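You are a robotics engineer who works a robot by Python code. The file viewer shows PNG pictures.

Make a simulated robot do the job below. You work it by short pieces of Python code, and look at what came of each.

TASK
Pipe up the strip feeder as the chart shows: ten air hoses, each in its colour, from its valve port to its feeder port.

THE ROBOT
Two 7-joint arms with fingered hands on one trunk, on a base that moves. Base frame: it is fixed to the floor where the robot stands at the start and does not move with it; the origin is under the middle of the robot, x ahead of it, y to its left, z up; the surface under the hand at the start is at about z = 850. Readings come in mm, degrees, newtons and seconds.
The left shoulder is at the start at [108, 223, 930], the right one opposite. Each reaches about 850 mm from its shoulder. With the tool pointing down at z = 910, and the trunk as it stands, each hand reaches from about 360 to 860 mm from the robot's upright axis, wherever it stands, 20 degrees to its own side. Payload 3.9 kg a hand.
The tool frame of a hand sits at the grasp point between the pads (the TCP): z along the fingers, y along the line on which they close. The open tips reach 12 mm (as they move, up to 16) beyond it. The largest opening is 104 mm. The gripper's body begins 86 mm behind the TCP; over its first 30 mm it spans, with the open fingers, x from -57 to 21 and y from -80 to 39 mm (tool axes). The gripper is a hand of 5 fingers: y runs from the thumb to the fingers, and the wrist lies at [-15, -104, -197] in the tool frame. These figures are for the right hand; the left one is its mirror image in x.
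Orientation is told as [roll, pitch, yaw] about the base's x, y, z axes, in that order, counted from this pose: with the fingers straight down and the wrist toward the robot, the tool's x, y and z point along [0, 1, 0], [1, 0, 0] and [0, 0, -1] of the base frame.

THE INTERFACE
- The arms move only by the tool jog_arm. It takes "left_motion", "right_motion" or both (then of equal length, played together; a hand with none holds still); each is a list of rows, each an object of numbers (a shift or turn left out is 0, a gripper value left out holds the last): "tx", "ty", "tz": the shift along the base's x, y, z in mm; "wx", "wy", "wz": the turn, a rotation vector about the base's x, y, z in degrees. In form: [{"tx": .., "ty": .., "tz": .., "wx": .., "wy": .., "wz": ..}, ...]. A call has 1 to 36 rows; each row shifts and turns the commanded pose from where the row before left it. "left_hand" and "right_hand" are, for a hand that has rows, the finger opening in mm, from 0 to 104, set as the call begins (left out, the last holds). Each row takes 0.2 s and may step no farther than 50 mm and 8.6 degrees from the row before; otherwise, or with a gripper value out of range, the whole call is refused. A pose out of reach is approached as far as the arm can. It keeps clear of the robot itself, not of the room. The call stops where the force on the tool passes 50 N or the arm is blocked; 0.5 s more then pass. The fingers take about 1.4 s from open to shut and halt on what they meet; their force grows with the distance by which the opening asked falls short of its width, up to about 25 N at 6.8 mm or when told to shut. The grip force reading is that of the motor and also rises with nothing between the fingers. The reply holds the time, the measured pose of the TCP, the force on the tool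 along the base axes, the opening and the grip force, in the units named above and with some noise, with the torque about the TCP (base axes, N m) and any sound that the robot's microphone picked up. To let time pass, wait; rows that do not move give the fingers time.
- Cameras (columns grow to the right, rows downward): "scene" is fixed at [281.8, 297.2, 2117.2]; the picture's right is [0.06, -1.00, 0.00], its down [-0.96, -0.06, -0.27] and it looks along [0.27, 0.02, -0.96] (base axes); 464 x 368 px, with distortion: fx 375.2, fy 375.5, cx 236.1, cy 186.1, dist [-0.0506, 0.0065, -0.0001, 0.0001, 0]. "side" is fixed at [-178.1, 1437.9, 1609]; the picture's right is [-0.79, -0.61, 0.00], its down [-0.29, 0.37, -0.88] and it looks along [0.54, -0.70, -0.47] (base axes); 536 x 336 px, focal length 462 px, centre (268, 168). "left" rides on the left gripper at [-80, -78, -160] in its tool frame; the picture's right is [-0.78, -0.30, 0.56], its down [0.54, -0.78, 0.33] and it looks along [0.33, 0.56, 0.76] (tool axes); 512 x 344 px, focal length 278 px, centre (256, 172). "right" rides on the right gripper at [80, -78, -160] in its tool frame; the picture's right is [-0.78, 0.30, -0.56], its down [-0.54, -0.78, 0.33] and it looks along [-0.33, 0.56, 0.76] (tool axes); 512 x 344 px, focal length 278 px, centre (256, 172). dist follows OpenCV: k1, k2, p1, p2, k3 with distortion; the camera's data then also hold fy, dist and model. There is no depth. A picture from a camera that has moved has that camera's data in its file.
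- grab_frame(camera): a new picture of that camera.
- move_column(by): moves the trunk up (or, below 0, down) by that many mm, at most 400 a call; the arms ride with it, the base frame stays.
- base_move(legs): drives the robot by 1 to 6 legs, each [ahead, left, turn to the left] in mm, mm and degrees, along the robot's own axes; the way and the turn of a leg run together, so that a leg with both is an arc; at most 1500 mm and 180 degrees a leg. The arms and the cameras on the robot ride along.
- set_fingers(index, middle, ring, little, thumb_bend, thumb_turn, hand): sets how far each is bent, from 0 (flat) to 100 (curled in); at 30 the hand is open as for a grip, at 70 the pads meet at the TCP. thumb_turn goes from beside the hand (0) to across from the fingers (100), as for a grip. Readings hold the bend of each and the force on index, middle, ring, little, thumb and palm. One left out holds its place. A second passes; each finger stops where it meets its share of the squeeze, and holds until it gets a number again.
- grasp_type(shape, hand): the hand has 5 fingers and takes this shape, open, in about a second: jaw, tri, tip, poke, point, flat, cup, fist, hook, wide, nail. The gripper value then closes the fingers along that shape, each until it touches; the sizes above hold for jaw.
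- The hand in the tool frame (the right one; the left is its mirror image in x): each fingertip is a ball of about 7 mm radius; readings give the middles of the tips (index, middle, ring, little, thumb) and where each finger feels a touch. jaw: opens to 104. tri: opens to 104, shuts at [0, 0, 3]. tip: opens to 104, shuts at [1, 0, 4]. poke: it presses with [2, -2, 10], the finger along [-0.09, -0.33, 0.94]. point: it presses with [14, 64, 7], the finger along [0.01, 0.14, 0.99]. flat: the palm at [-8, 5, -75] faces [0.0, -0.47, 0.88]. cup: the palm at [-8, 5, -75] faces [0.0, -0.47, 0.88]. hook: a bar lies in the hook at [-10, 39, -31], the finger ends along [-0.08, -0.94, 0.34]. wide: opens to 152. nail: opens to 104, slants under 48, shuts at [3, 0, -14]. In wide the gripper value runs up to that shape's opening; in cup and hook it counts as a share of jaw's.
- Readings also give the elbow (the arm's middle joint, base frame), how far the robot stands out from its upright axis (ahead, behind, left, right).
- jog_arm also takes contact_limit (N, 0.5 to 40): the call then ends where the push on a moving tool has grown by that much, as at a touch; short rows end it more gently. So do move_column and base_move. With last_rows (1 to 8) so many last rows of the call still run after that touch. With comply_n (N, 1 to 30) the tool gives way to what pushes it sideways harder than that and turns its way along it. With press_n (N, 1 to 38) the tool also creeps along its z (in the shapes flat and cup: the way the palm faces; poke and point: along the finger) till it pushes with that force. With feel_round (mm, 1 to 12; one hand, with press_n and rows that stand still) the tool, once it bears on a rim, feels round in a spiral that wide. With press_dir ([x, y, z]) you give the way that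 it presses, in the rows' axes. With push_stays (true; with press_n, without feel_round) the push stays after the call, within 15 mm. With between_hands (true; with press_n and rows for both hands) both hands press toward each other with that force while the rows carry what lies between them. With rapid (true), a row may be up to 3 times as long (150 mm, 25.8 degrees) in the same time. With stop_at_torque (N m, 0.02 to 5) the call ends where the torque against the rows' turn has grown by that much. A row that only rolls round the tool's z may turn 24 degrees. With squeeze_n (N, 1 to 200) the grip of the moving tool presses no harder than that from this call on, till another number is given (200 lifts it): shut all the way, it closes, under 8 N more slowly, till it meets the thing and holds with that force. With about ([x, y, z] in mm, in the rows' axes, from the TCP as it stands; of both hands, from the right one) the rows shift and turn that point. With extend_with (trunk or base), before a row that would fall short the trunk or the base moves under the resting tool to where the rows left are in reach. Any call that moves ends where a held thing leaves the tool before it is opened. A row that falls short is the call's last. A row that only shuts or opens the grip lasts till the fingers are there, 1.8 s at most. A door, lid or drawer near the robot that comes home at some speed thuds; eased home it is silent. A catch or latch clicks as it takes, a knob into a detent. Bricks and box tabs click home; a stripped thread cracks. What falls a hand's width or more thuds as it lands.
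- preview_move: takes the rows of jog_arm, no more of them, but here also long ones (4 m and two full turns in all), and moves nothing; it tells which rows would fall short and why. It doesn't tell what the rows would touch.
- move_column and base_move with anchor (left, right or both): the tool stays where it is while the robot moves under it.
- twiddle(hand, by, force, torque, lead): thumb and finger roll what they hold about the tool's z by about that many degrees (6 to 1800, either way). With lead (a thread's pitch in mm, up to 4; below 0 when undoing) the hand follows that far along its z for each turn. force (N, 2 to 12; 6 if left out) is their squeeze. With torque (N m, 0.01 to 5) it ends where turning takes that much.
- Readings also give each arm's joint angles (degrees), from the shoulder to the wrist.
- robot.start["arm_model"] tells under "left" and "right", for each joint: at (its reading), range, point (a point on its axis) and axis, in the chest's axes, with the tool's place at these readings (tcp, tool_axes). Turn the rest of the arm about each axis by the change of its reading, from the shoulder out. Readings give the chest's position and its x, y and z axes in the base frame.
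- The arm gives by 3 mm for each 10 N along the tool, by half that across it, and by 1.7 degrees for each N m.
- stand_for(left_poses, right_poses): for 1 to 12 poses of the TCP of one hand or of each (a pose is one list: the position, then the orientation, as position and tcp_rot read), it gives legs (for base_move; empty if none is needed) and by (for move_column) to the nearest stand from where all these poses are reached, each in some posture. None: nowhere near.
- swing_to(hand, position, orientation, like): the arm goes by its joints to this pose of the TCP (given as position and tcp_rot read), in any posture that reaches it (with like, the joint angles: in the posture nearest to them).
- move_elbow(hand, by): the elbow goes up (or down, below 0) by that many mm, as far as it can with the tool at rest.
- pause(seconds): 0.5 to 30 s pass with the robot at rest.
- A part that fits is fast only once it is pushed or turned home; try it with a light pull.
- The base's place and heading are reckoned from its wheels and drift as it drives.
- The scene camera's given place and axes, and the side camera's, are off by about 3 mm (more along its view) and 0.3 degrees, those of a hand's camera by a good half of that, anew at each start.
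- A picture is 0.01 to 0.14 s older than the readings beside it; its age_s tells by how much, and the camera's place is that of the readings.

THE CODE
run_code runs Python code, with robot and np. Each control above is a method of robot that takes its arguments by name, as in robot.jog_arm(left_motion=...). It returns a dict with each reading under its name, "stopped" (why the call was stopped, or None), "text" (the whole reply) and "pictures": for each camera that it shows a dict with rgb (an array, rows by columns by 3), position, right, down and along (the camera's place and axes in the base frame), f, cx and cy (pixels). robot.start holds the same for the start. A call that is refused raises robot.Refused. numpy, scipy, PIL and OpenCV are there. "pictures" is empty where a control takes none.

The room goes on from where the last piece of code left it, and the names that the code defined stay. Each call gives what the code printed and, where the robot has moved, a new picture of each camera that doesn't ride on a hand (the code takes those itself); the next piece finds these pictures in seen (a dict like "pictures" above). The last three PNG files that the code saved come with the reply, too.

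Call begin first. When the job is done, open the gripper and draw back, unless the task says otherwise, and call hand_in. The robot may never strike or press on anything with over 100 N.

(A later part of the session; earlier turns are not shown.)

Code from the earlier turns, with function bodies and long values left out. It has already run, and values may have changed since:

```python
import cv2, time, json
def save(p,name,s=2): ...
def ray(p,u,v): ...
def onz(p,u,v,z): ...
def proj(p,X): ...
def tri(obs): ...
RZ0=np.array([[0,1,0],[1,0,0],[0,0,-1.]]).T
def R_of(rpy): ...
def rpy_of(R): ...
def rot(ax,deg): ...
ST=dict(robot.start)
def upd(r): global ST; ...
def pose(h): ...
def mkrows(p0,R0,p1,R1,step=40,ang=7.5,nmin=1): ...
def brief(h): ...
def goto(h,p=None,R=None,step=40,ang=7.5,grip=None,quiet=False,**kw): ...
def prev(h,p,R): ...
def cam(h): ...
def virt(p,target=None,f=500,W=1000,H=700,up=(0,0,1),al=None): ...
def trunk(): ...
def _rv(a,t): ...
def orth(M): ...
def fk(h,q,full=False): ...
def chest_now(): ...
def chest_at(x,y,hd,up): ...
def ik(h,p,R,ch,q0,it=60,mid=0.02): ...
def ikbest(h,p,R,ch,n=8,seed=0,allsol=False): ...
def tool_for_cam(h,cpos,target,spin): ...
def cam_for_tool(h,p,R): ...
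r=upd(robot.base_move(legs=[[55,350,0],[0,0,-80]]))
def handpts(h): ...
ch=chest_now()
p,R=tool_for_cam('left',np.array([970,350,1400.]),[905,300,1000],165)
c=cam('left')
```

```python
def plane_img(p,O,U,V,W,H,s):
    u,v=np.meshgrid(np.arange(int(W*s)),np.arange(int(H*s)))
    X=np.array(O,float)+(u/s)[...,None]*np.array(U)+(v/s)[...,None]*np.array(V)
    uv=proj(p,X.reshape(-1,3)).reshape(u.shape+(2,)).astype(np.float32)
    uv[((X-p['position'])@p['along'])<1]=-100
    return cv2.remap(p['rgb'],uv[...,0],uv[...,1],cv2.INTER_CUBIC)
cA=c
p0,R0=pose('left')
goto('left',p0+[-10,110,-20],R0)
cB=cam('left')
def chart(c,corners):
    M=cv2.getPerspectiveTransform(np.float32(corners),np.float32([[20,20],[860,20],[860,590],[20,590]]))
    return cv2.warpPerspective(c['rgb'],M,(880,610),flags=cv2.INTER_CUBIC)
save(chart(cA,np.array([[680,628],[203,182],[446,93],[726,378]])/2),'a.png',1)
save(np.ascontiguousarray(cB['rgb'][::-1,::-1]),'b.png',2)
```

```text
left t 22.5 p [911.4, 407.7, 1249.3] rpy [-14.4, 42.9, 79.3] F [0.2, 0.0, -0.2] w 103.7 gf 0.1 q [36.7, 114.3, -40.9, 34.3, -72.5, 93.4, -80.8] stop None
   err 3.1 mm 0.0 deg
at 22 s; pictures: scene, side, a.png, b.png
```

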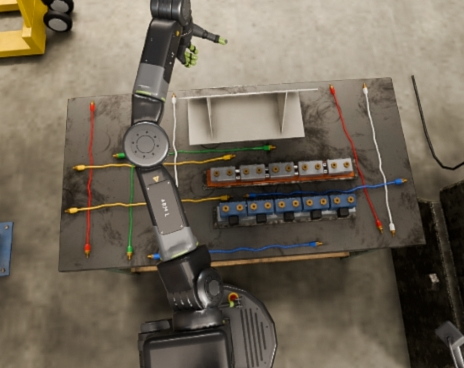

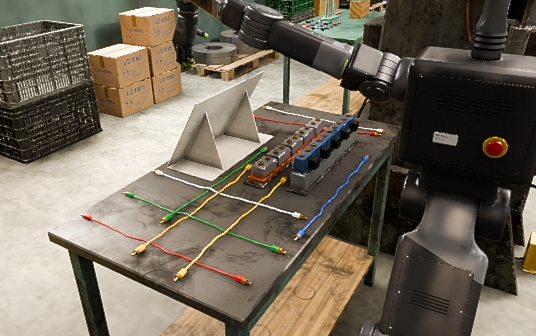

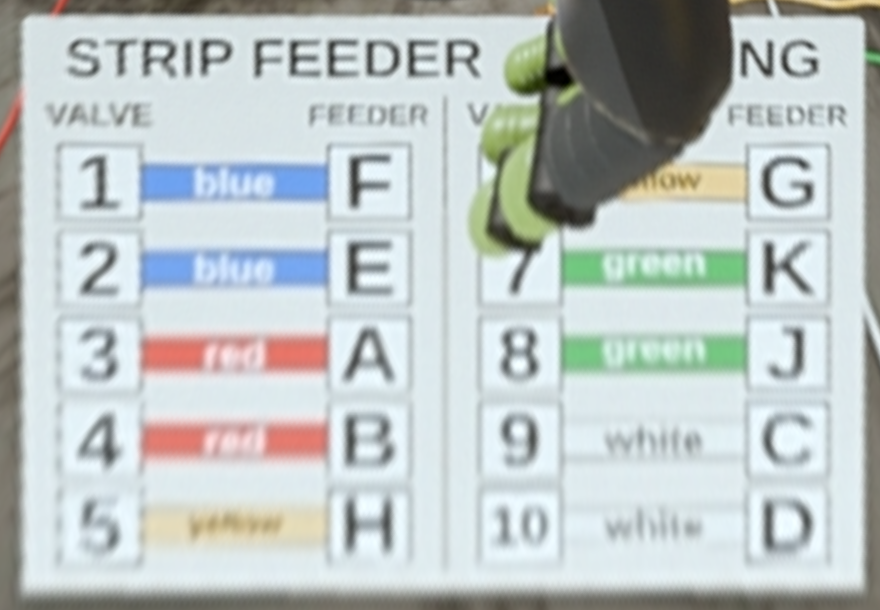

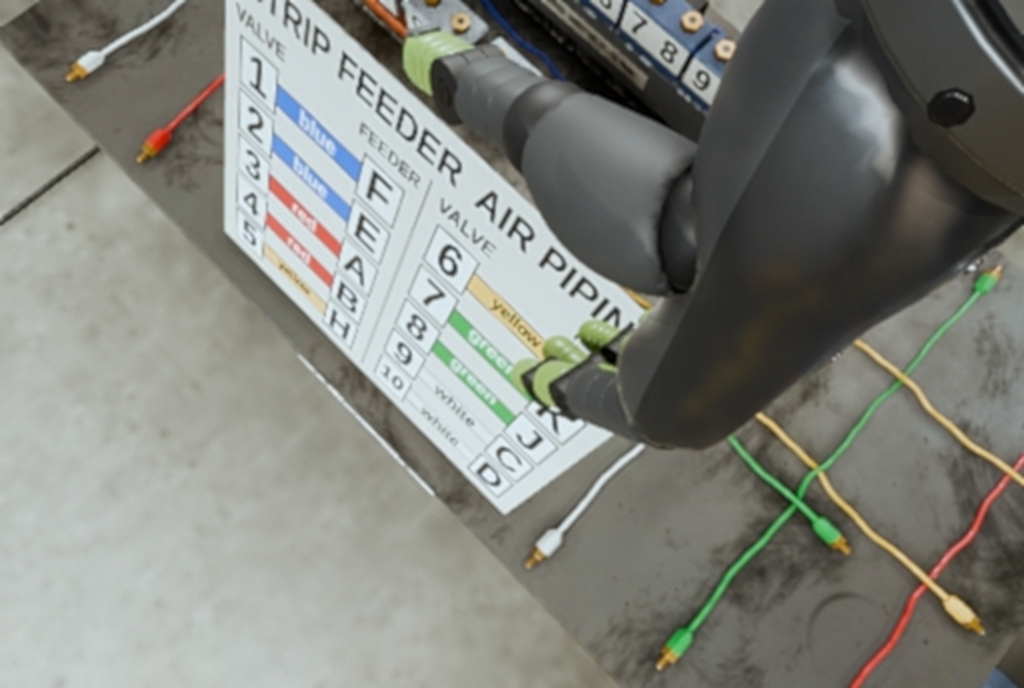

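```python
ch=chest_now()
for cp,tg in (([880,300,1400],[660,200,900]),([860,680,1200],[680,250,900]),([860,640,1250],[680,300,900])):
    for spin in (120,150,180,210,240):
        p,R=tool_for_cam('left',np.array(cp,float),tg,spin)
        s=ikbest('left',p,R,ch,4)
        if s: print(cp,spin,p,rpy_of(R),s,'minz',(p+handpts('left')@R.T)[:,2].min().round())
```

```text
[880, 300, 1400] 120 [ 805.7  230.1 1233.6] [  7.6  33.9 123.2] (21.4, array([  0.7, 125.6, -31.3,  57.8, -40.2,  93.2, -25.4])) minz 1181.0
[880, 300, 1400] 150 [ 789.   235.4 1239.9] [ 6.1 46.7 95.1] (22.6, array([ 21. , 124.4, -39.7,  67.2, -45.1,  87.2, -50.6])) minz 1177.0
[880, 300, 1400] 180 [ 776.3  248.7 1242.9] [-6.8 57.  57.8] (26.1, array([ 39.1, 120. , -46.3,  66.6, -48.6,  88.9, -79.8])) minz 1171.0
[880, 300, 1400] 210 [ 771.   266.5 1241.6] [-31.1  59.2  10. ] (22.1, array([  39.9,  116.5,  -50.6,   56. ,  -39.5,   92.9, -116.9])) minz 1158.0
[880, 300, 1400] 240 [ 774.6  284.  1236.5] [-49.6  51.5 -32.5] (5.8, array([  26.7,  104.7,  -32.6,   31.8,  -41.7,  109.2, -152.6])) minz 1147.0
[860, 680, 1200] 120 [ 825.   511.2 1108.5] [  42.    24.2 -176.8] (5.8, array([  70.8,  114.6, -100. ,   24.9,  -31.1,  109.2,  -26.9])) minz 1056.0
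[860, 680, 1200] 150 [ 811.2  508.5 1120.6] [ 53.1  47.7 173.4] (17.6, array([ 73.2, 129.4, -98.6,  47.9, -29.4,  93.3, -50.5])) minz 1049.0
[860, 680, 1200] 180 [ 793.8  511.9 1126.3] [ 64.1  72.4 166.6] (10.9, array([ 83.9, 136.1, -98.3,  52.8, -32.2,  89.8, -78. ])) minz 1048.0
[860, 680, 1200] 210 [ 777.4  520.4 1123.8] [-119.4   82.5  -33.4] (11.0, array([  96.5,  136. ,  -97.5,   44.8,  -35.4,   96.1, -108.4])) minz 1036.0
[860, 640, 1250] 120 [ 818.1  490.6 1131.7] [ 32.3  28.  173.8] (18.1, array([ 48.6, 122.2, -92.7,  45. , -24.1,  96.9, -26.9])) minz 1077.0
[860, 640, 1250] 150 [ 803.2  487.4 1142.4] [ 38.9  49.5 157.5] (14.3, array([ 62.7, 132.7, -91.6,  59.3, -32.7,  87.2, -49.4])) minz 1071.0
[860, 640, 1250] 180 [ 785.7  491.6 1147.4] [ 33.2  71.4 132. ] (9.1, array([ 75.8, 137.9, -92.4,  62.2, -36.5,  85.6, -77.2])) minz 1070.0
[860, 640, 1250] 210 [ 770.4  501.9 1145.2] [-60.5  79.   19.6] (9.9, array([  87.3,  137.1,  -93.6,   54.1,  -37.3,   91.9, -109. ])) minz 1062.0
[860, 640, 1250] 240 [ 761.3  515.6 1136.6] [-86.4  58.5 -25.4] (7.0, array([  99.7,  127.7,  -92. ,   31.7,  -43.4,  108. , -143. ])) minz 1043.0
at 22 s; pictures: none, as the robot has not moved
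```

```python
p,R=tool_for_cam('left',np.array([880,300,1400.]),[660,200,900],165)
goto('left',p,R)
cC=cam('left'); save(virt(cC,[680,170,900],f=1000,W=1300,H=900),'a.png',1)
```

```text
left t 24.3 p [782.3, 239.1, 1243.8] rpy [1.2, 52.6, 78.1] F [-0.1, -0.1, -0.3] w 103.7 gf 0.0 q [44.3, 115.5, -39.9, 68.7, -61.8, 95.6, -58.1] stop None
   err 2.9 mm 0.3 deg
at 24 s; pictures: scene, side, a.png
```

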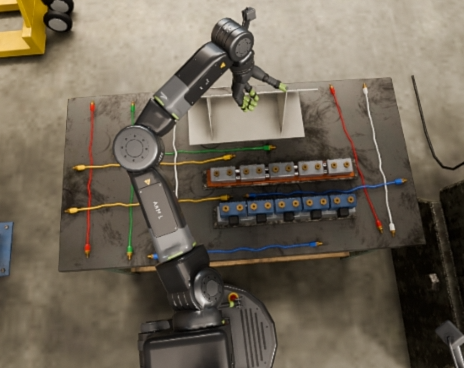

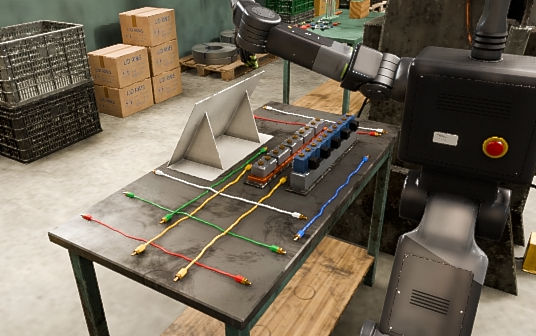

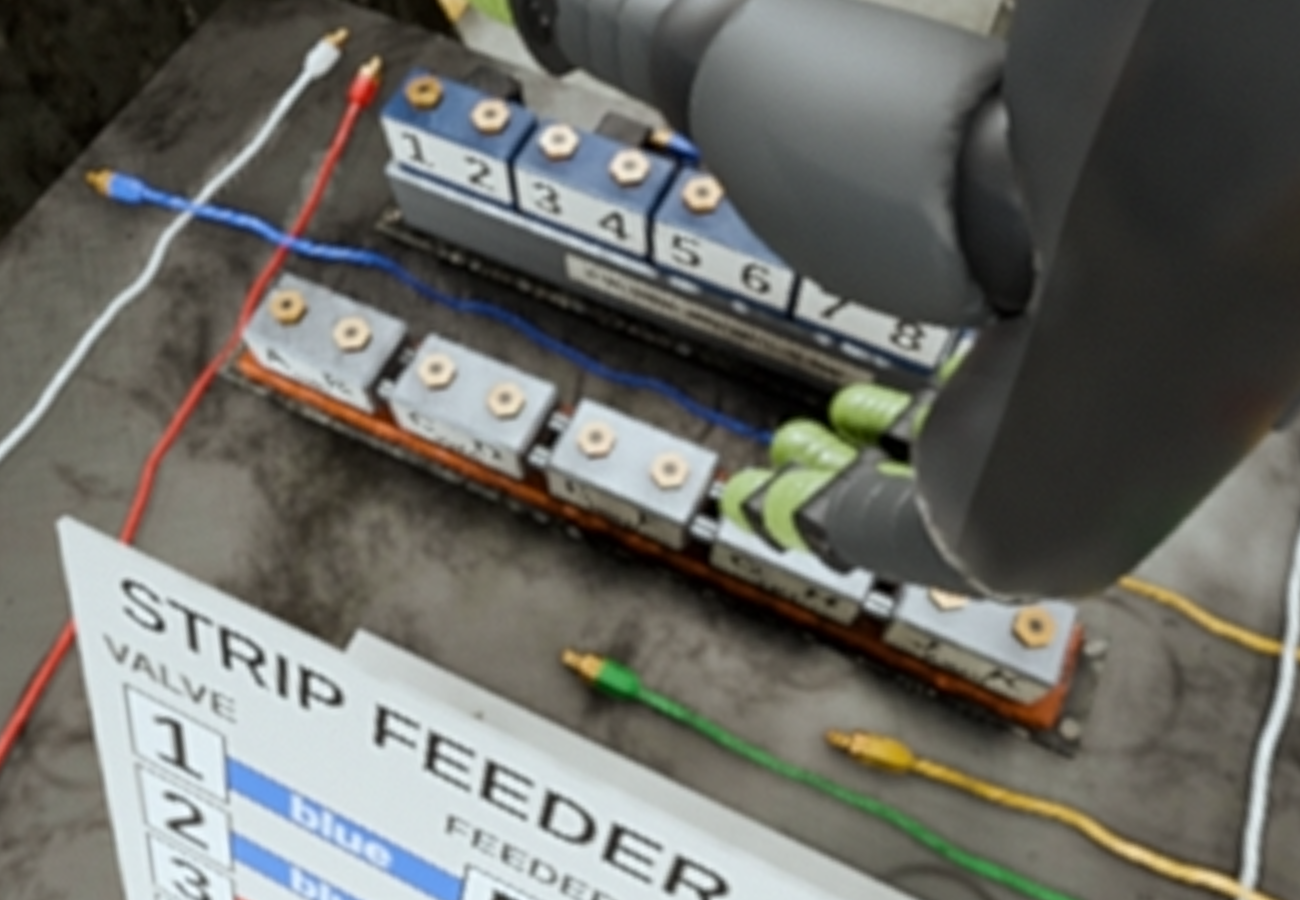

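```python
TH=np.radians(7.8); EX=np.array([np.cos(TH),np.sin(TH),0]);EY=np.array([-np.sin(TH),np.cos(TH),0]);EZ=np.array([0,0,1.])
p0,R0=pose('left')
goto('left',p0+[20,130,-20],R0); cD=cam('left')
O=np.array([707,92,925.])+EX*19-EY*140
ims=[plane_img(c,O,EY,-EZ,500,80,2.6) for c in (cC,cD)]
O2=np.array([592,-50,980.])+EX*19-EY*40
ims+=[plane_img(c,O2,EY,-EZ,500,120,2.6) for c in (cC,cD)]
save(np.vstack(ims),'a.png',1)
save(virt(cD,[680,250,900],f=1000,W=1300,H=900),'b.png',1)
```

```text
left t 25.5 p [803.5, 373.2, 1221.3] rpy [1.2, 52.7, 78.0] F [-0.6, -0.3, 0.7] w 103.7 gf 0.0 q [57.1, 123.6, -59.7, 62.2, -59.7, 97.0, -76.6] stop None
   err 4.9 mm 0.1 deg
at 26 s; pictures: scene, side, a.png, b.png
```

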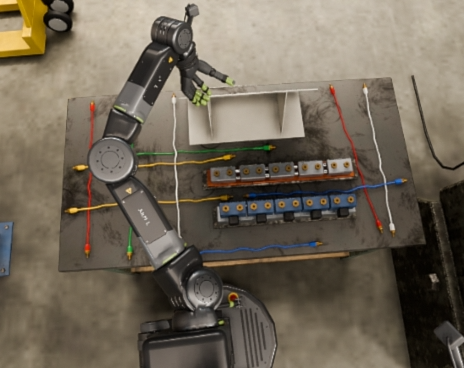

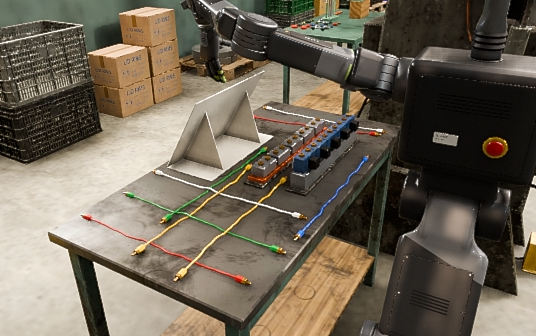

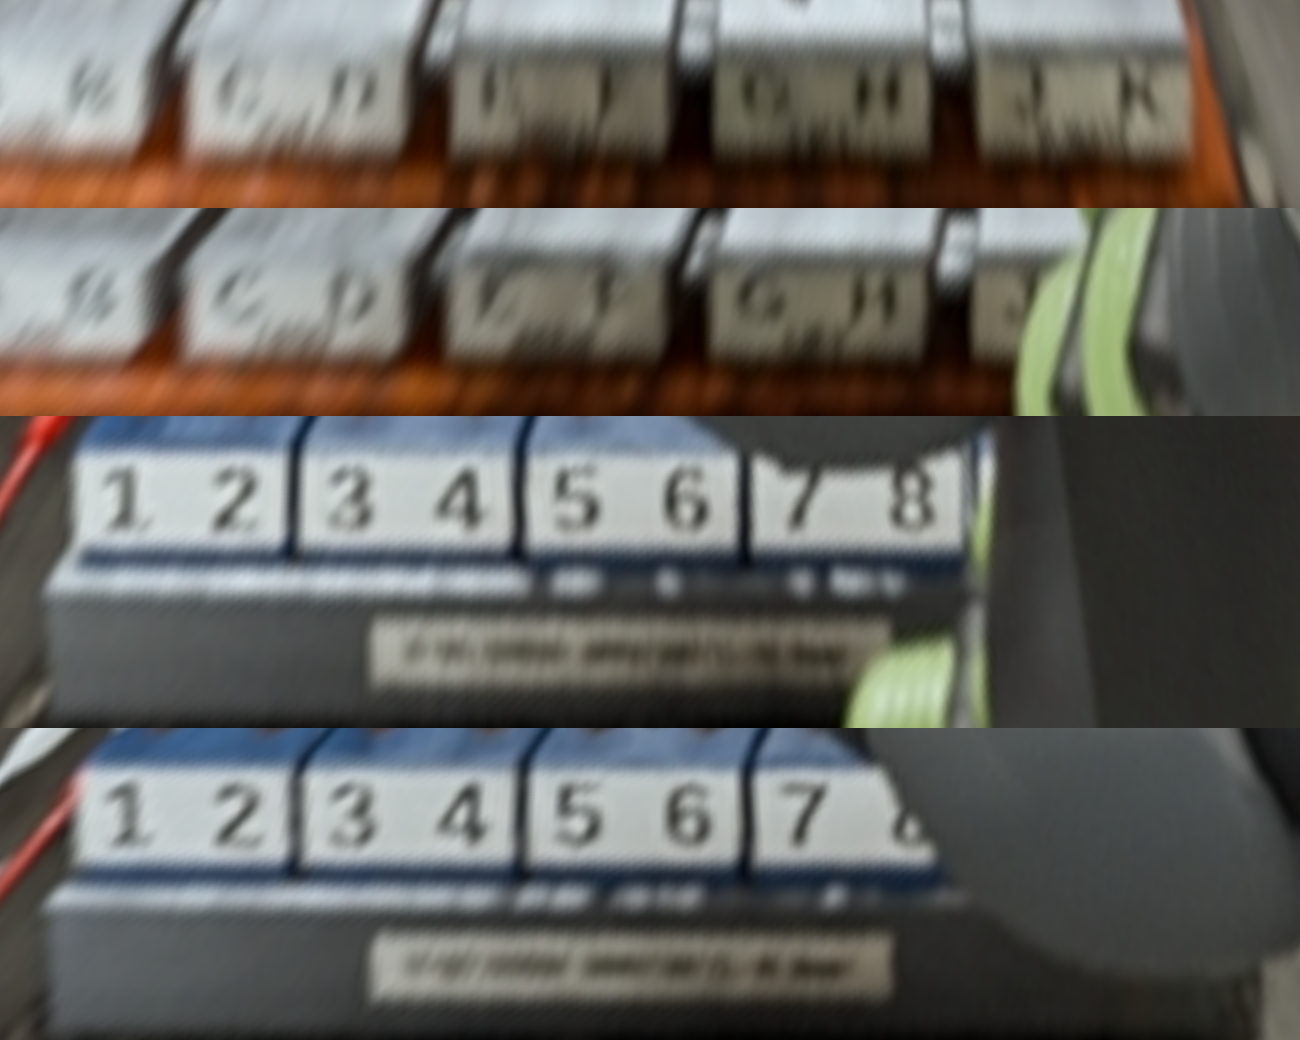

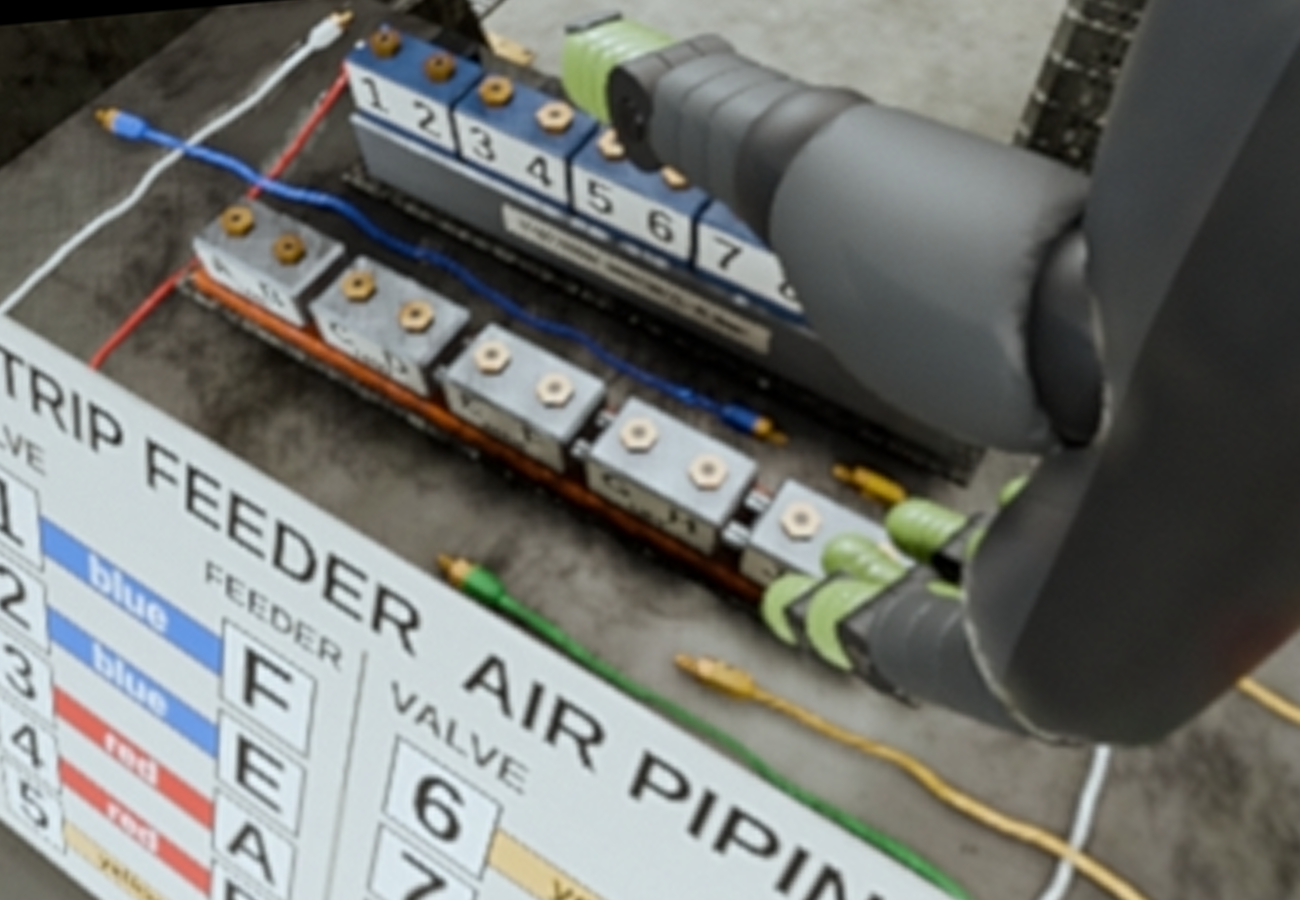

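```python
p0,R0=pose('left')
goto('left',[740,300,1400],R0)
Rl=rot('z',-79.5)@R_of([0,-10,0])
pl=np.array([55,350,0])+rot('z',-79.5)@np.array([430,250,1330])
print(pl,ikbest('left',pl,Rl,chest_now()))
print(prev('left',pl,Rl))
```

```text
left t 27.4 p [738.2, 298.1, 1402.4] rpy [1.3, 52.4, 78.1] F [0.1, 0.4, -0.2] w 103.7 gf 0.2 q [28.6, 131.7, -26.0, 55.3, -47.4, 111.5, -64.9] stop None
   err 3.6 mm 0.3 deg
[ 379.2  -27.2 1330. ] (24.3, array([120. ,  59.5, -78.5, 114.9,  81.1, -90.7,  54.3]))
every row is in reach
left fingertips at the last pose, as now bent (base frame): [[385.0, -86.0, 1337.0], [401.0, -85.0, 1336.0], [418.0, -82.0, 1340.0], [432.0, -73.0, 1358.0], [369.0, 28.0, 1318.0]]
at 27 s; pictures: scene, side
```

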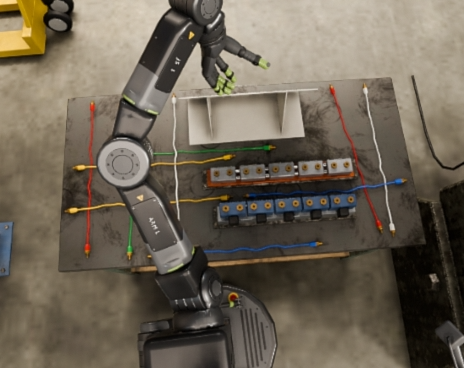

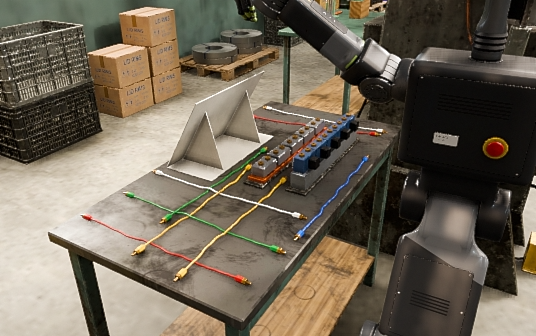

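```python
pl=np.array([55,350,0])+rot('z',-79.5)@np.array([430,330,1400])
goto('left',pl,Rl)
r=upd(robot.base_move(legs=[[0,0,87.3]])); print(r['stopped']); trunk()
def B(): 
    x,y,hd=ST['robot x, y, heading']; return np.array([x,y,0.]),rot('z',hd)
b,Rb=B()
print(prev('right',b+Rb@[430,-230,1400],Rb@RZ0))
goto('right',b+Rb@[430,-230,1400],Rb@RZ0)
brief('left')
```

```text
left t 33.0 p [459.8, -13.7, 1398.7] rpy [0.0, -9.7, -79.6] F [-0.1, 0.0, 0.1] w 103.7 gf 0.0 q [-0.7, 131.2, 28.5, 100.1, -65.1, 61.5, -150.1] stop None
   err 2.6 mm 0.3 deg
None
([-384.0, 7.0], [26.9, 351.1, 1270.2], np.float64(0.1), [510.0, 307.0, 546.0, 287.0], [59.2, 352.7, 6.4])
every row is in reach
right fingertips at the last pose, as now bent (base frame): [[569.0, 184.0, 1398.0], [572.0, 167.0, 1397.0], [574.0, 150.0, 1401.0], [573.0, 135.0, 1420.0], [453.0, 164.0, 1399.0]]
right t 38.8 p [512.3, 171.0, 1399.8] rpy [0.3, -0.3, 6.2] F [0.2, -0.7, 0.4] w 103.5 gf 0.0 q [131.6, 47.4, -84.1, 94.6, -86.2, 98.7, -132.2] stop None
   err 1.1 mm 0.5 deg
left t 38.8 p [450.1, 723.6, 1399.3] rpy [0.0, -9.7, 5.9] F [0.3, -0.3, 0.3] w 103.7 gf 0.1 q [-0.7, 131.1, 28.5, 99.9, -65.0, 61.6, -150.3] stop None
at 39 s; pictures: scene, side
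```

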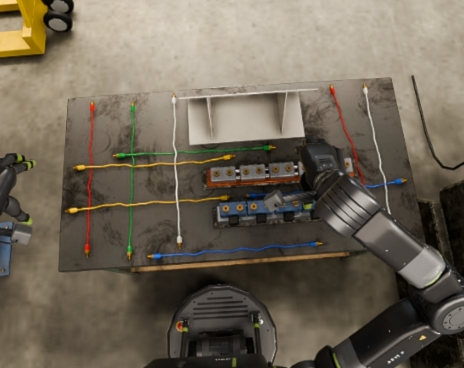

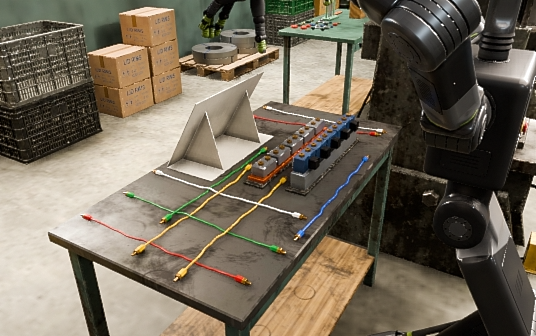

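```python
upd(robot.move_column(by=-190)); trunk()
def grip(h,w,n=1,**kw):
    return upd(robot.jog_arm(**{h+'_motion':[{}]*n,h+'_hand':w},**kw))
for sh in ('tri','nail','tip'):
    upd(robot.grasp_type(shape=sh,hand='left'))
    for w in (45,30,14):
        grip('left',w,3)
        print(sh,w,ST['left_gripper_width'],ST['left_bend'],ST['left_fingertips'])
brief('left');brief('right')
save(cam('left'),'a.png',2)
```

```text
([-194.0, 197.0], [64.8, 353.3, 1078.9], np.float64(7.9), [510.0, 417.0, 560.0, 526.0], [59.3, 352.7, 6.4])
tri 45 46.0 [53.0, 53.0, 95.0, 96.0, 51.0, 100.0] [[-9.4, 28.6, 3.4], [8.6, 29.8, 3.7], [24.4, -7.3, -54.8], [35.9, -8.5, -62.5], [1.0, -31.0, 3.2]]
tri 30 28.0 [58.0, 59.0, 95.0, 96.0, 59.0, 100.0] [[-8.1, 22.6, 3.7], [8.6, 21.8, 4.1], [24.4, -7.3, -54.8], [35.9, -8.5, -62.5], [0.1, -21.4, 3.1]]
tri 14 13.9 [65.0, 65.0, 95.0, 96.0, 65.0, 100.0] [[-9.2, 13.6, 4.2], [8.9, 13.1, 3.6], [24.4, -7.3, -54.8], [35.9, -8.5, -62.5], [0.0, -15.3, 3.2]]
nail 45 44.5 [62.0, 93.0, 95.0, 96.0, 40.0, 100.0] [[-1.5, 28.9, -13.9], [9.3, -4.1, -47.2], [24.4, -7.3, -54.8], [36.8, -7.7, -61.6], [-0.2, -29.8, -14.3]]
nail 30 30.0 [70.0, 93.0, 95.0, 96.0, 50.0, 100.0] [[-2.3, 22.1, -14.3], [9.3, -4.1, -47.2], [24.4, -7.3, -54.8], [35.5, -8.2, -61.5], [-2.2, -23.4, -15.2]]
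nail 14 15.3 [73.0, 93.0, 95.0, 96.0, 50.0, 100.0] [[-3.3, 13.8, -14.5], [9.3, -4.1, -47.2], [24.4, -7.3, -54.8], [35.5, -8.2, -61.5], [-3.4, -14.6, -17.0]]
tip 45 43.4 [52.0, 93.0, 95.0, 96.0, 53.0, 100.0] [[-0.4, 29.2, 4.5], [9.3, -4.1, -47.2], [24.4, -7.3, -54.8], [35.5, -8.2, -61.5], [0.3, -30.6, 3.0]]
tip 30 27.9 [58.0, 93.0, 95.0, 96.0, 59.0, 100.0] [[0.3, 22.1, 4.9], [9.3, -4.1, -47.2], [24.4, -7.3, -54.8], [36.0, -7.5, -61.1], [-0.1, -22.3, 3.2]]
tip 14 13.4 [63.0, 93.0, 95.0, 96.0, 64.0, 100.0] [[0.5, 12.6, 4.3], [9.3, -4.1, -47.2], [24.4, -7.3, -54.8], [36.1, -7.0, -61.7], [-0.2, -15.6, 3.1]]
left t 60.0 p [451.1, 726.5, 1209.6] rpy [-0.1, -9.8, 5.9] F [0.1, 0.6, 0.2] w 13.4 gf 0.0 q [13.5, 126.7, 29.6, 104.7, -66.6, 67.6, -148.2] stop None
right t 60.0 p [513.1, 172.6, 1210.9] rpy [0.2, -0.1, 6.6] F [-0.9, -0.5, -0.4] w 103.5 gf 0.0 q [126.0, 46.1, -59.4, 99.8, -92.2, 114.4, -128.8] stop None
at 60 s; pictures: scene, side, a.png
```

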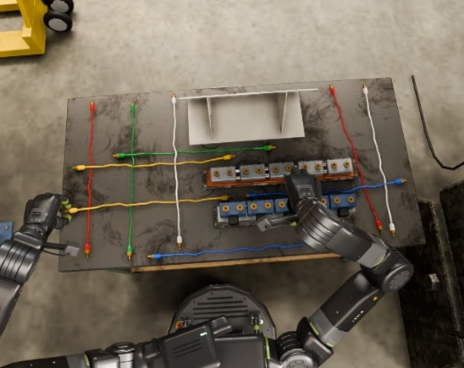

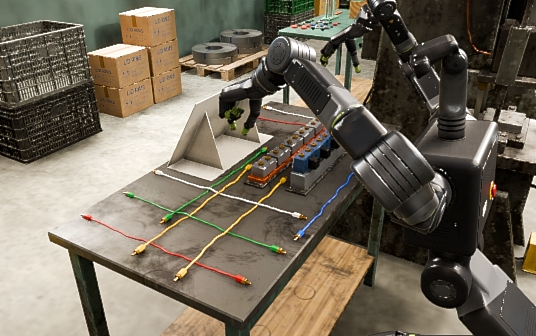

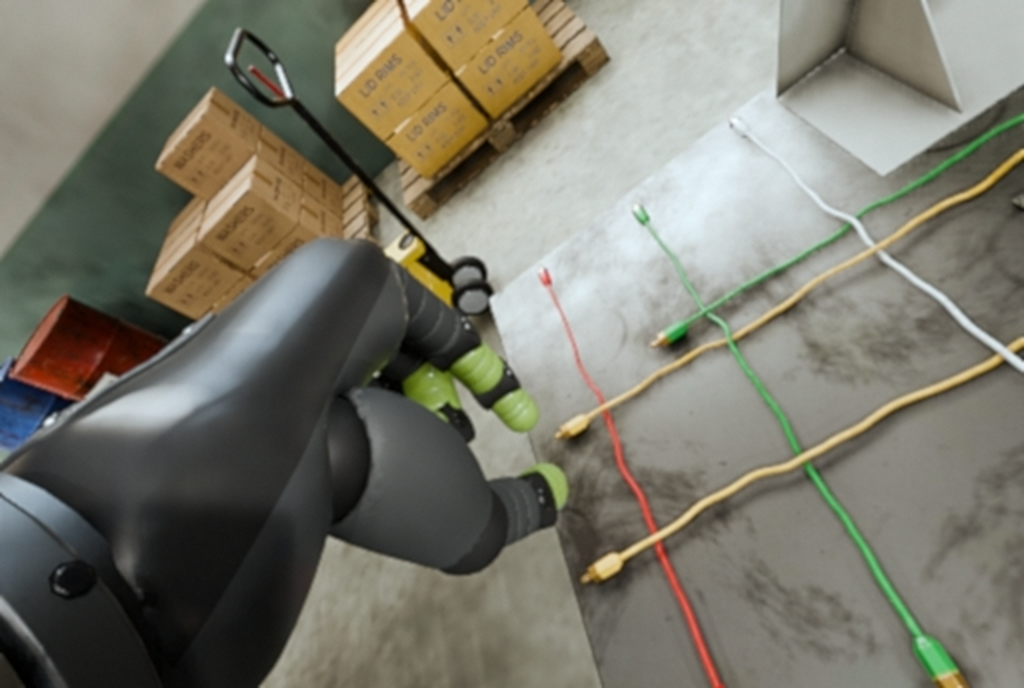

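```python
R=R_of([0,0,-20])
print(prev('left',[430,590,910],R))
goto('left',[440,620,1000],R,grip=40)
c1=cam('left')
goto('left',[430,590,905],R)
c2=cam('left')
save(c1,'a.png',2);save(c2,'b.png',2.5)
```

```text
every row is in reach
left fingertips at the last pose, as now bent (base frame): [[442.0, 585.0, 905.0], [429.0, 600.0, 956.0], [431.0, 616.0, 964.0], [434.0, 627.0, 971.0], [415.0, 595.0, 906.0]]
left t 61.8 p [437.7, 619.5, 997.2] rpy [-0.1, -0.1, -20.2] F [0.2, 0.4, 1.2] w 38.2 gf 0.1 q [-5.4, 122.5, 26.9, 129.6, -77.0, 44.5, -149.2] stop None
   err 3.7 mm 0.2 deg
left t 63.6 p [431.8, 591.1, 907.0] rpy [0.1, 0.3, -19.8] F [0.9, 0.3, 0.4] w 38.2 gf 0.1 q [-19.1, 127.8, 23.8, 137.5, -108.1, 34.1, -120.9] stop None
   err 2.9 mm 0.4 deg
at 64 s; pictures: scene, side, a.png, b.png
```

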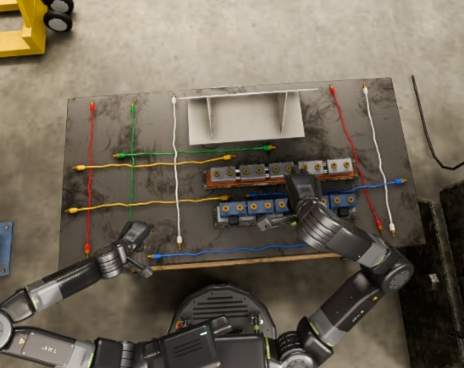

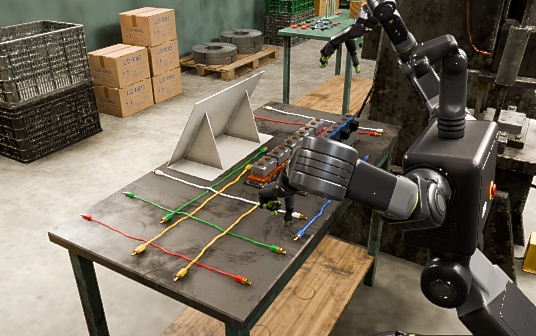

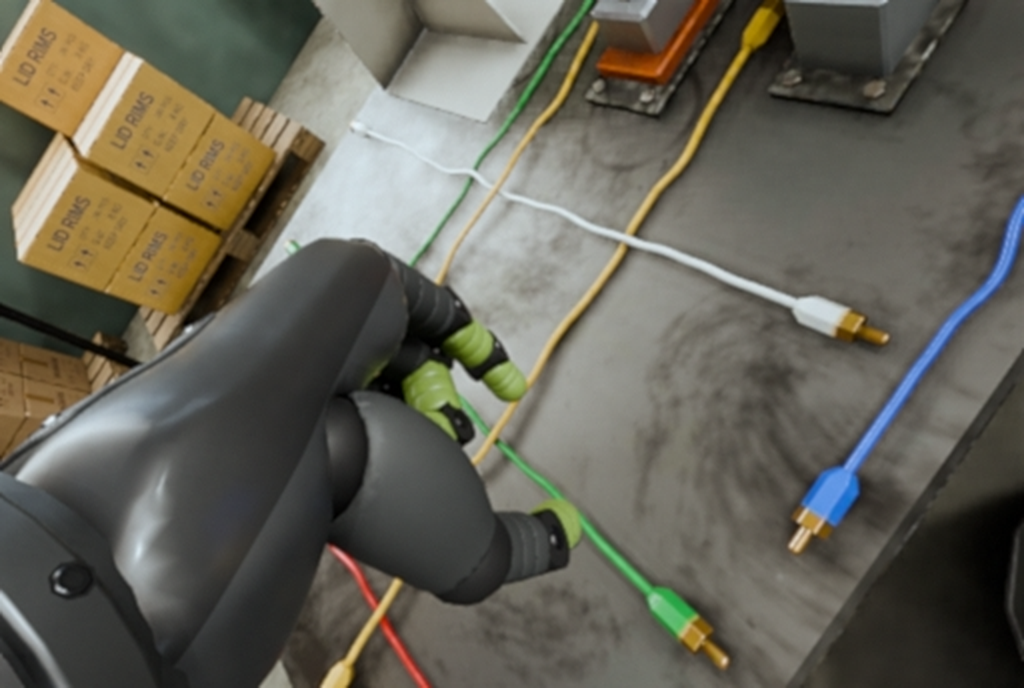

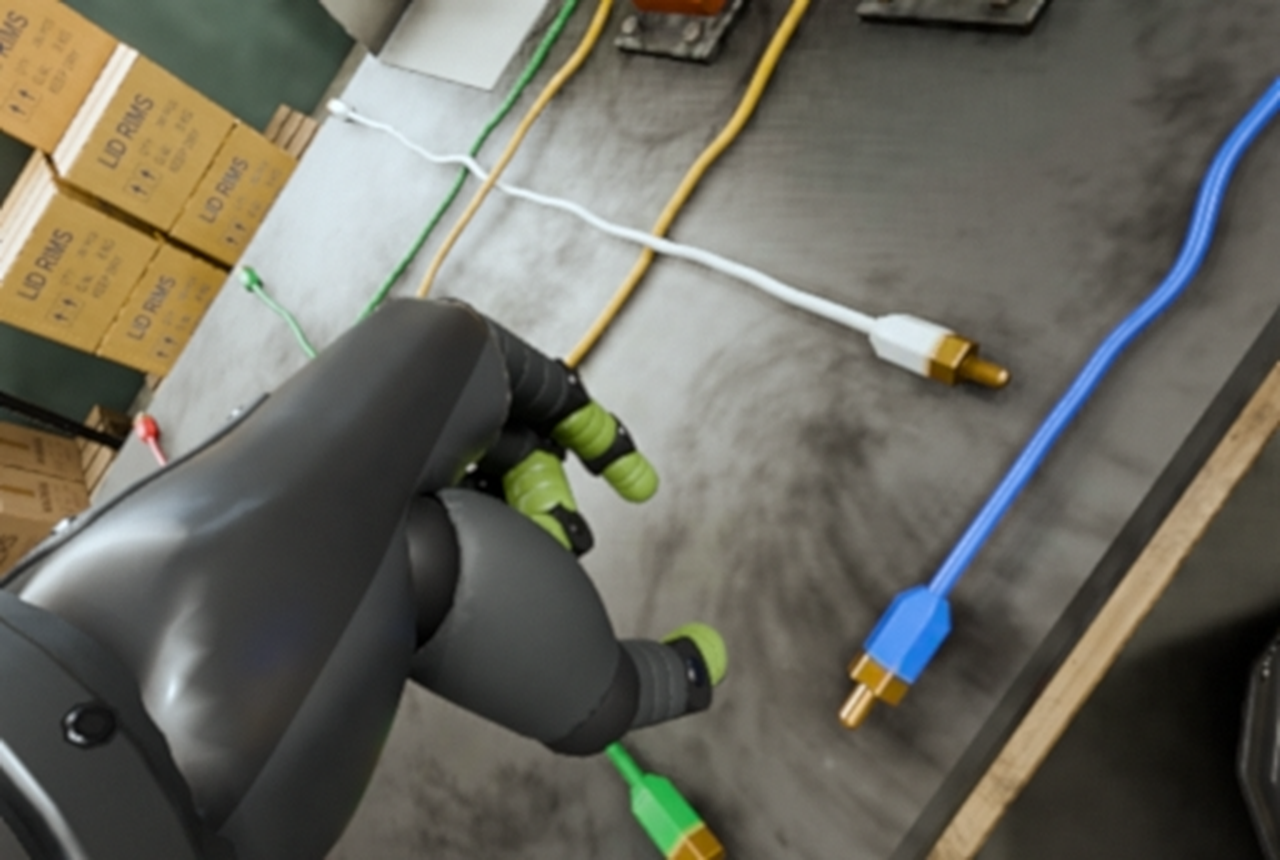

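```python
print(ST['left_elbow'])
for n,a,b in (('white tip',(888,340),(1009,378)),('white rear',(795,303),(872,326)),('blue tip',(793,551),(845,724)),('blue rear',(852,471),(938,593))):
    print(n,tri([(c1,a[0]/2-.25,a[1]/2-.25),(c2,b[0]/2.5-.3,b[1]/2.5-.3)]))
def top(p,C,half=50,s=6,z=None,grid=10,lab=True):
    # top view, x up, y left
    z=C[2] if z is None else z
    hx,hy=(half,half) if np.isscalar(half) else half
    im=plane_img(p,[C[0]+hx,C[1]+hy,z],[0,-1,0],[-1,0,0],2*hy,2*hx,s).copy()
    if grid:
        for x in np.arange(np.ceil((C[0]-hx)/grid)*grid,C[0]+hx,grid):
            v=int(round((C[0]+hx-x)*s))
            cv2.putText(im,'%d'%x,(0,v+4),0,0.38,(255,255,0),1)
            for y in np.arange(np.ceil((C[1]-hy)/grid)*grid,C[1]+hy,grid):
                u=int(round((C[1]+hy-y)*s)); cv2.circle(im,(u,v),1,(255,0,255),-1)
        for y in np.arange(np.ceil((C[1]-hy)/grid)*grid,C[1]+hy,grid):
            u=int(round((C[1]+hy-y)*s)); cv2.putText(im,'%d'%y,(u-12,10),0,0.38,(255,255,0),1)
    return im
save(np.vstack([np.hstack([top(c,C,45,6) for c in (c1,c2)]) for C in ([435,500,858],[385,575,858])]),'a.png',1)
```

```text
[163.0, 841.8, 1250.6]
white tip (array([407.9, 491.3, 865.6]), [0.5, 0.5])
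white rear (array([451.1, 498.9, 868.7]), [0.2, 0.2])
blue tip (array([377.8, 593.8, 865.2]), [0.3, 0.3])
blue rear (array([381.6, 549.9, 870.9]), [0.4, 0.4])
at 64 s; pictures: a.png
```

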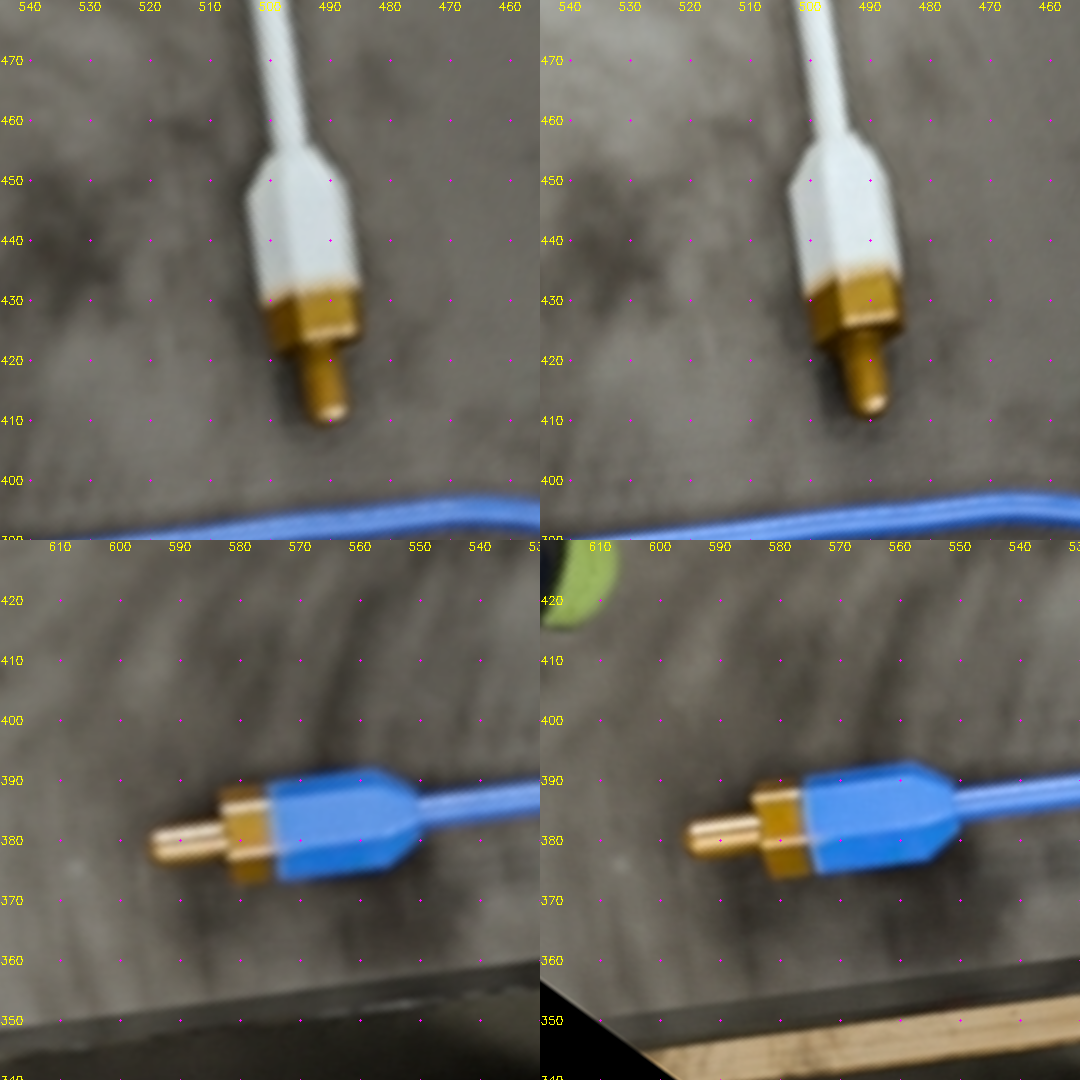

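```python
goto('left',[520,560,1080],R_of([0,0,0]),grip=14)
ch=chest_now()
for cp in ([520,230,1200],[480,220,1200]):
  for spin in range(-180,180,30):
    p,R=tool_for_cam('right',np.array(cp,float),[490,560,1130],spin)
    s=ikbest('right',p,R,ch,3)
    if s: print(cp,spin,p,rpy_of(R),s,'minz',(p+handpts('right')@R.T)[:,2].min().round())
```

```text
left t 65.2 p [518.0, 559.8, 1080.7] rpy [0.2, -0.1, 0.0] F [0.7, 0.0, -0.1] w 12.6 gf 0.0 q [-22.2, 139.9, 54.4, 111.1, -78.4, 62.0, -122.4] stop None
   err 2.1 mm 0.2 deg
[520, 230, 1200] -180 [ 506.1  424.6 1195.3] [-110.1   60.8  133.1] (28.2, array([109.3,  42.7, -65.6, 115.8, -76.4,  48. ,  39.3])) minz 1098.0
[520, 230, 1200] -150 [ 523.5  424.8 1188.8] [-79.   38.7 151.1] (5.1, array([-33.7, 141.9,  68.8, 103.3, -21.3,  38.5,  25.8])) minz 1123.0
[520, 230, 1200] -120 [ 535.5  422.9 1174.6] [-61.3  13.9 152.9] (0.2, array([-38.5, 146.8,  70. ,  90.2, -11.8,  52.8,  43.6])) minz 1131.0
[520, 230, 1200] 30 [ 482.5  409.  1131.9] [ 79.6 -23.3  50.5] (20.5, array([  58.4,   11. ,  -14.7,   97.6,  -71.7,   73.2, -151.5])) minz 1051.0
[520, 230, 1200] 60 [ 470.6  410.9 1146.1] [98.8 -0.6 40. ] (33.2, array([  57.5,   26.6,  -27.5,  110.8,  -69.8,   49.1, -118.2])) minz 1068.0
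[520, 230, 1200] 90 [ 467.3  414.4 1164.1] [115.1  24.1  37.1] (22.4, array([ 84.3,  49.8, -64.2, 121.6, -61.1,  15.8, -83.1])) minz 1036.0
[520, 230, 1200] 120 [ 473.7  418.6 1181.1] [135.9  48.4  43.5] (17.0, array([ 128.9,   51.8, -107.3,  127. ,  -49.3,   -1. ,  -48.9])) minz 1037.0
[520, 230, 1200] 150 [ 487.9  422.3 1192.5] [-178.8   66.6   76.3] (19.2, array([102.3,  47.4, -65.3, 124.8, -91.4,  36.6,  20.1])) minz 1073.0
[480, 220, 1200] -180 [ 489.5  414.9 1196.4] [-110.5   60.6  125.9] (21.1, array([112.1,  44.2, -65.7, 122.9, -87.4,  49.1,  56.3])) minz 1099.0
[480, 220, 1200] -150 [ 506.9  413.  1189.8] [-79.4  38.5 144. ] (8.1, array([-30.4, 138.9,  69.7, 111. , -33.6,  33.1,  43.4])) minz 1124.0
[480, 220, 1200] -120 [ 518.5  409.8 1175.6] [-61.5  13.8 146. ] (4.6, array([-34.4, 142.4,  69.3,  99.4, -17.3,  45. ,  53.8])) minz 1132.0
[480, 220, 1200] -90 [ 521.2  406.  1157.6] [-44.7 -10.4 140.3] (2.0, array([-39.3, 145. ,  67.2,  90.6,  -3.9,  53.5,  67.2])) minz 1121.0
[480, 220, 1200] -60 [ 514.4  402.7 1140.6] [-22.5 -31.4 126. ] (1.2, array([-43.6, 145.8,  63.5,  87. ,   9.2,  57.6,  81.5])) minz 1089.0
[480, 220, 1200] -30 [ 499.9  400.7 1129.1] [ 11.5 -43.7  98.5] (2.3, array([-46.1, 144.7,  58.2,  89.5,  23.5,  57. ,  94.8])) minz 1066.0
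[480, 220, 1200] 30 [ 464.2  402.6 1132.9] [ 79.8 -23.5  43.5] (27.5, array([  54.4,   15.3,  -14.9,  108.7,  -76.8,   65.8, -144.5])) minz 1052.0
[480, 220, 1200] 60 [ 452.6  405.8 1147.1] [99.  -0.8 33.2] (23.2, array([  60.5,   38.5,  -36.5,  120.8,  -73.8,   32.6, -109.5])) minz 1069.0
[480, 220, 1200] 90 [ 449.8  409.6 1165.1] [115.4  23.9  30.4] (13.3, array([113.3,  55.5, -97.3, 130.7, -43. ,  -6.7, -93. ])) minz 1037.0
[480, 220, 1200] 120 [ 456.6  412.9 1182.1] [136.3  48.2  36.9] (8.8, array([ 131.9,   53. , -107.4,  135.2,   10.6,  -13.9, -105.6])) minz 1038.0
[480, 220, 1200] 150 [ 471.1  414.8 1193.5] [-178.6   66.3   69.7] (11.9, array([ 102.5,   47.3,  -62.6,  132.1, -107.3,   43.1,   40.1])) minz 1074.0
at 65 s; pictures: scene, side
```

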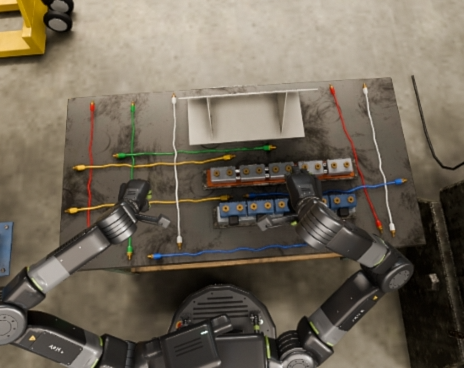

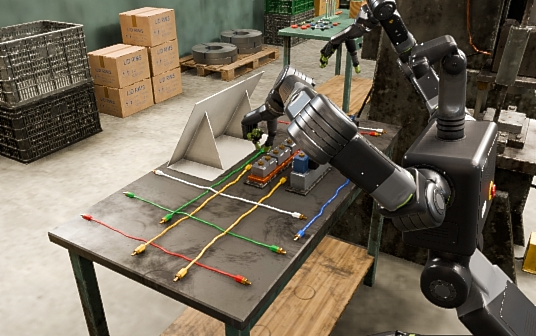

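```python
upd(robot.grasp_type(shape='tip',hand='right'))
CAL=[]
def snap(h):
    c=cam(h); c['h']=h; c['tp'],c['tR']=pose(h); return c
goto('right',[500,120,1120],R_of([0,0,6]),grip=14)
c=snap('right');CAL.append(c);save(c,'a.png',2)
goto('right',[500,340,1120],R_of([70,-10,35]))
c=snap('right');save(c,'b.png',2)
```

```text
right t 68.0 p [497.4, 120.9, 1121.3] rpy [0.1, -0.1, 6.1] F [-0.1, -0.7, 0.2] w 14.7 gf 0.0 q [124.1, 64.8, -69.3, 117.1, -89.2, 101.7, -128.3] stop None
   err 3.0 mm 0.2 deg
right t 71.5 p [499.5, 338.9, 1118.7] rpy [69.8, -9.8, 35.1] F [0.2, -0.8, -0.5] w 11.6 gf 0.1 q [87.3, 56.9, -60.0, 109.6, -45.7, 41.1, -150.2] stop None
   err 1.8 mm 0.3 deg
at 72 s; pictures: scene, side, a.png, b.png
```

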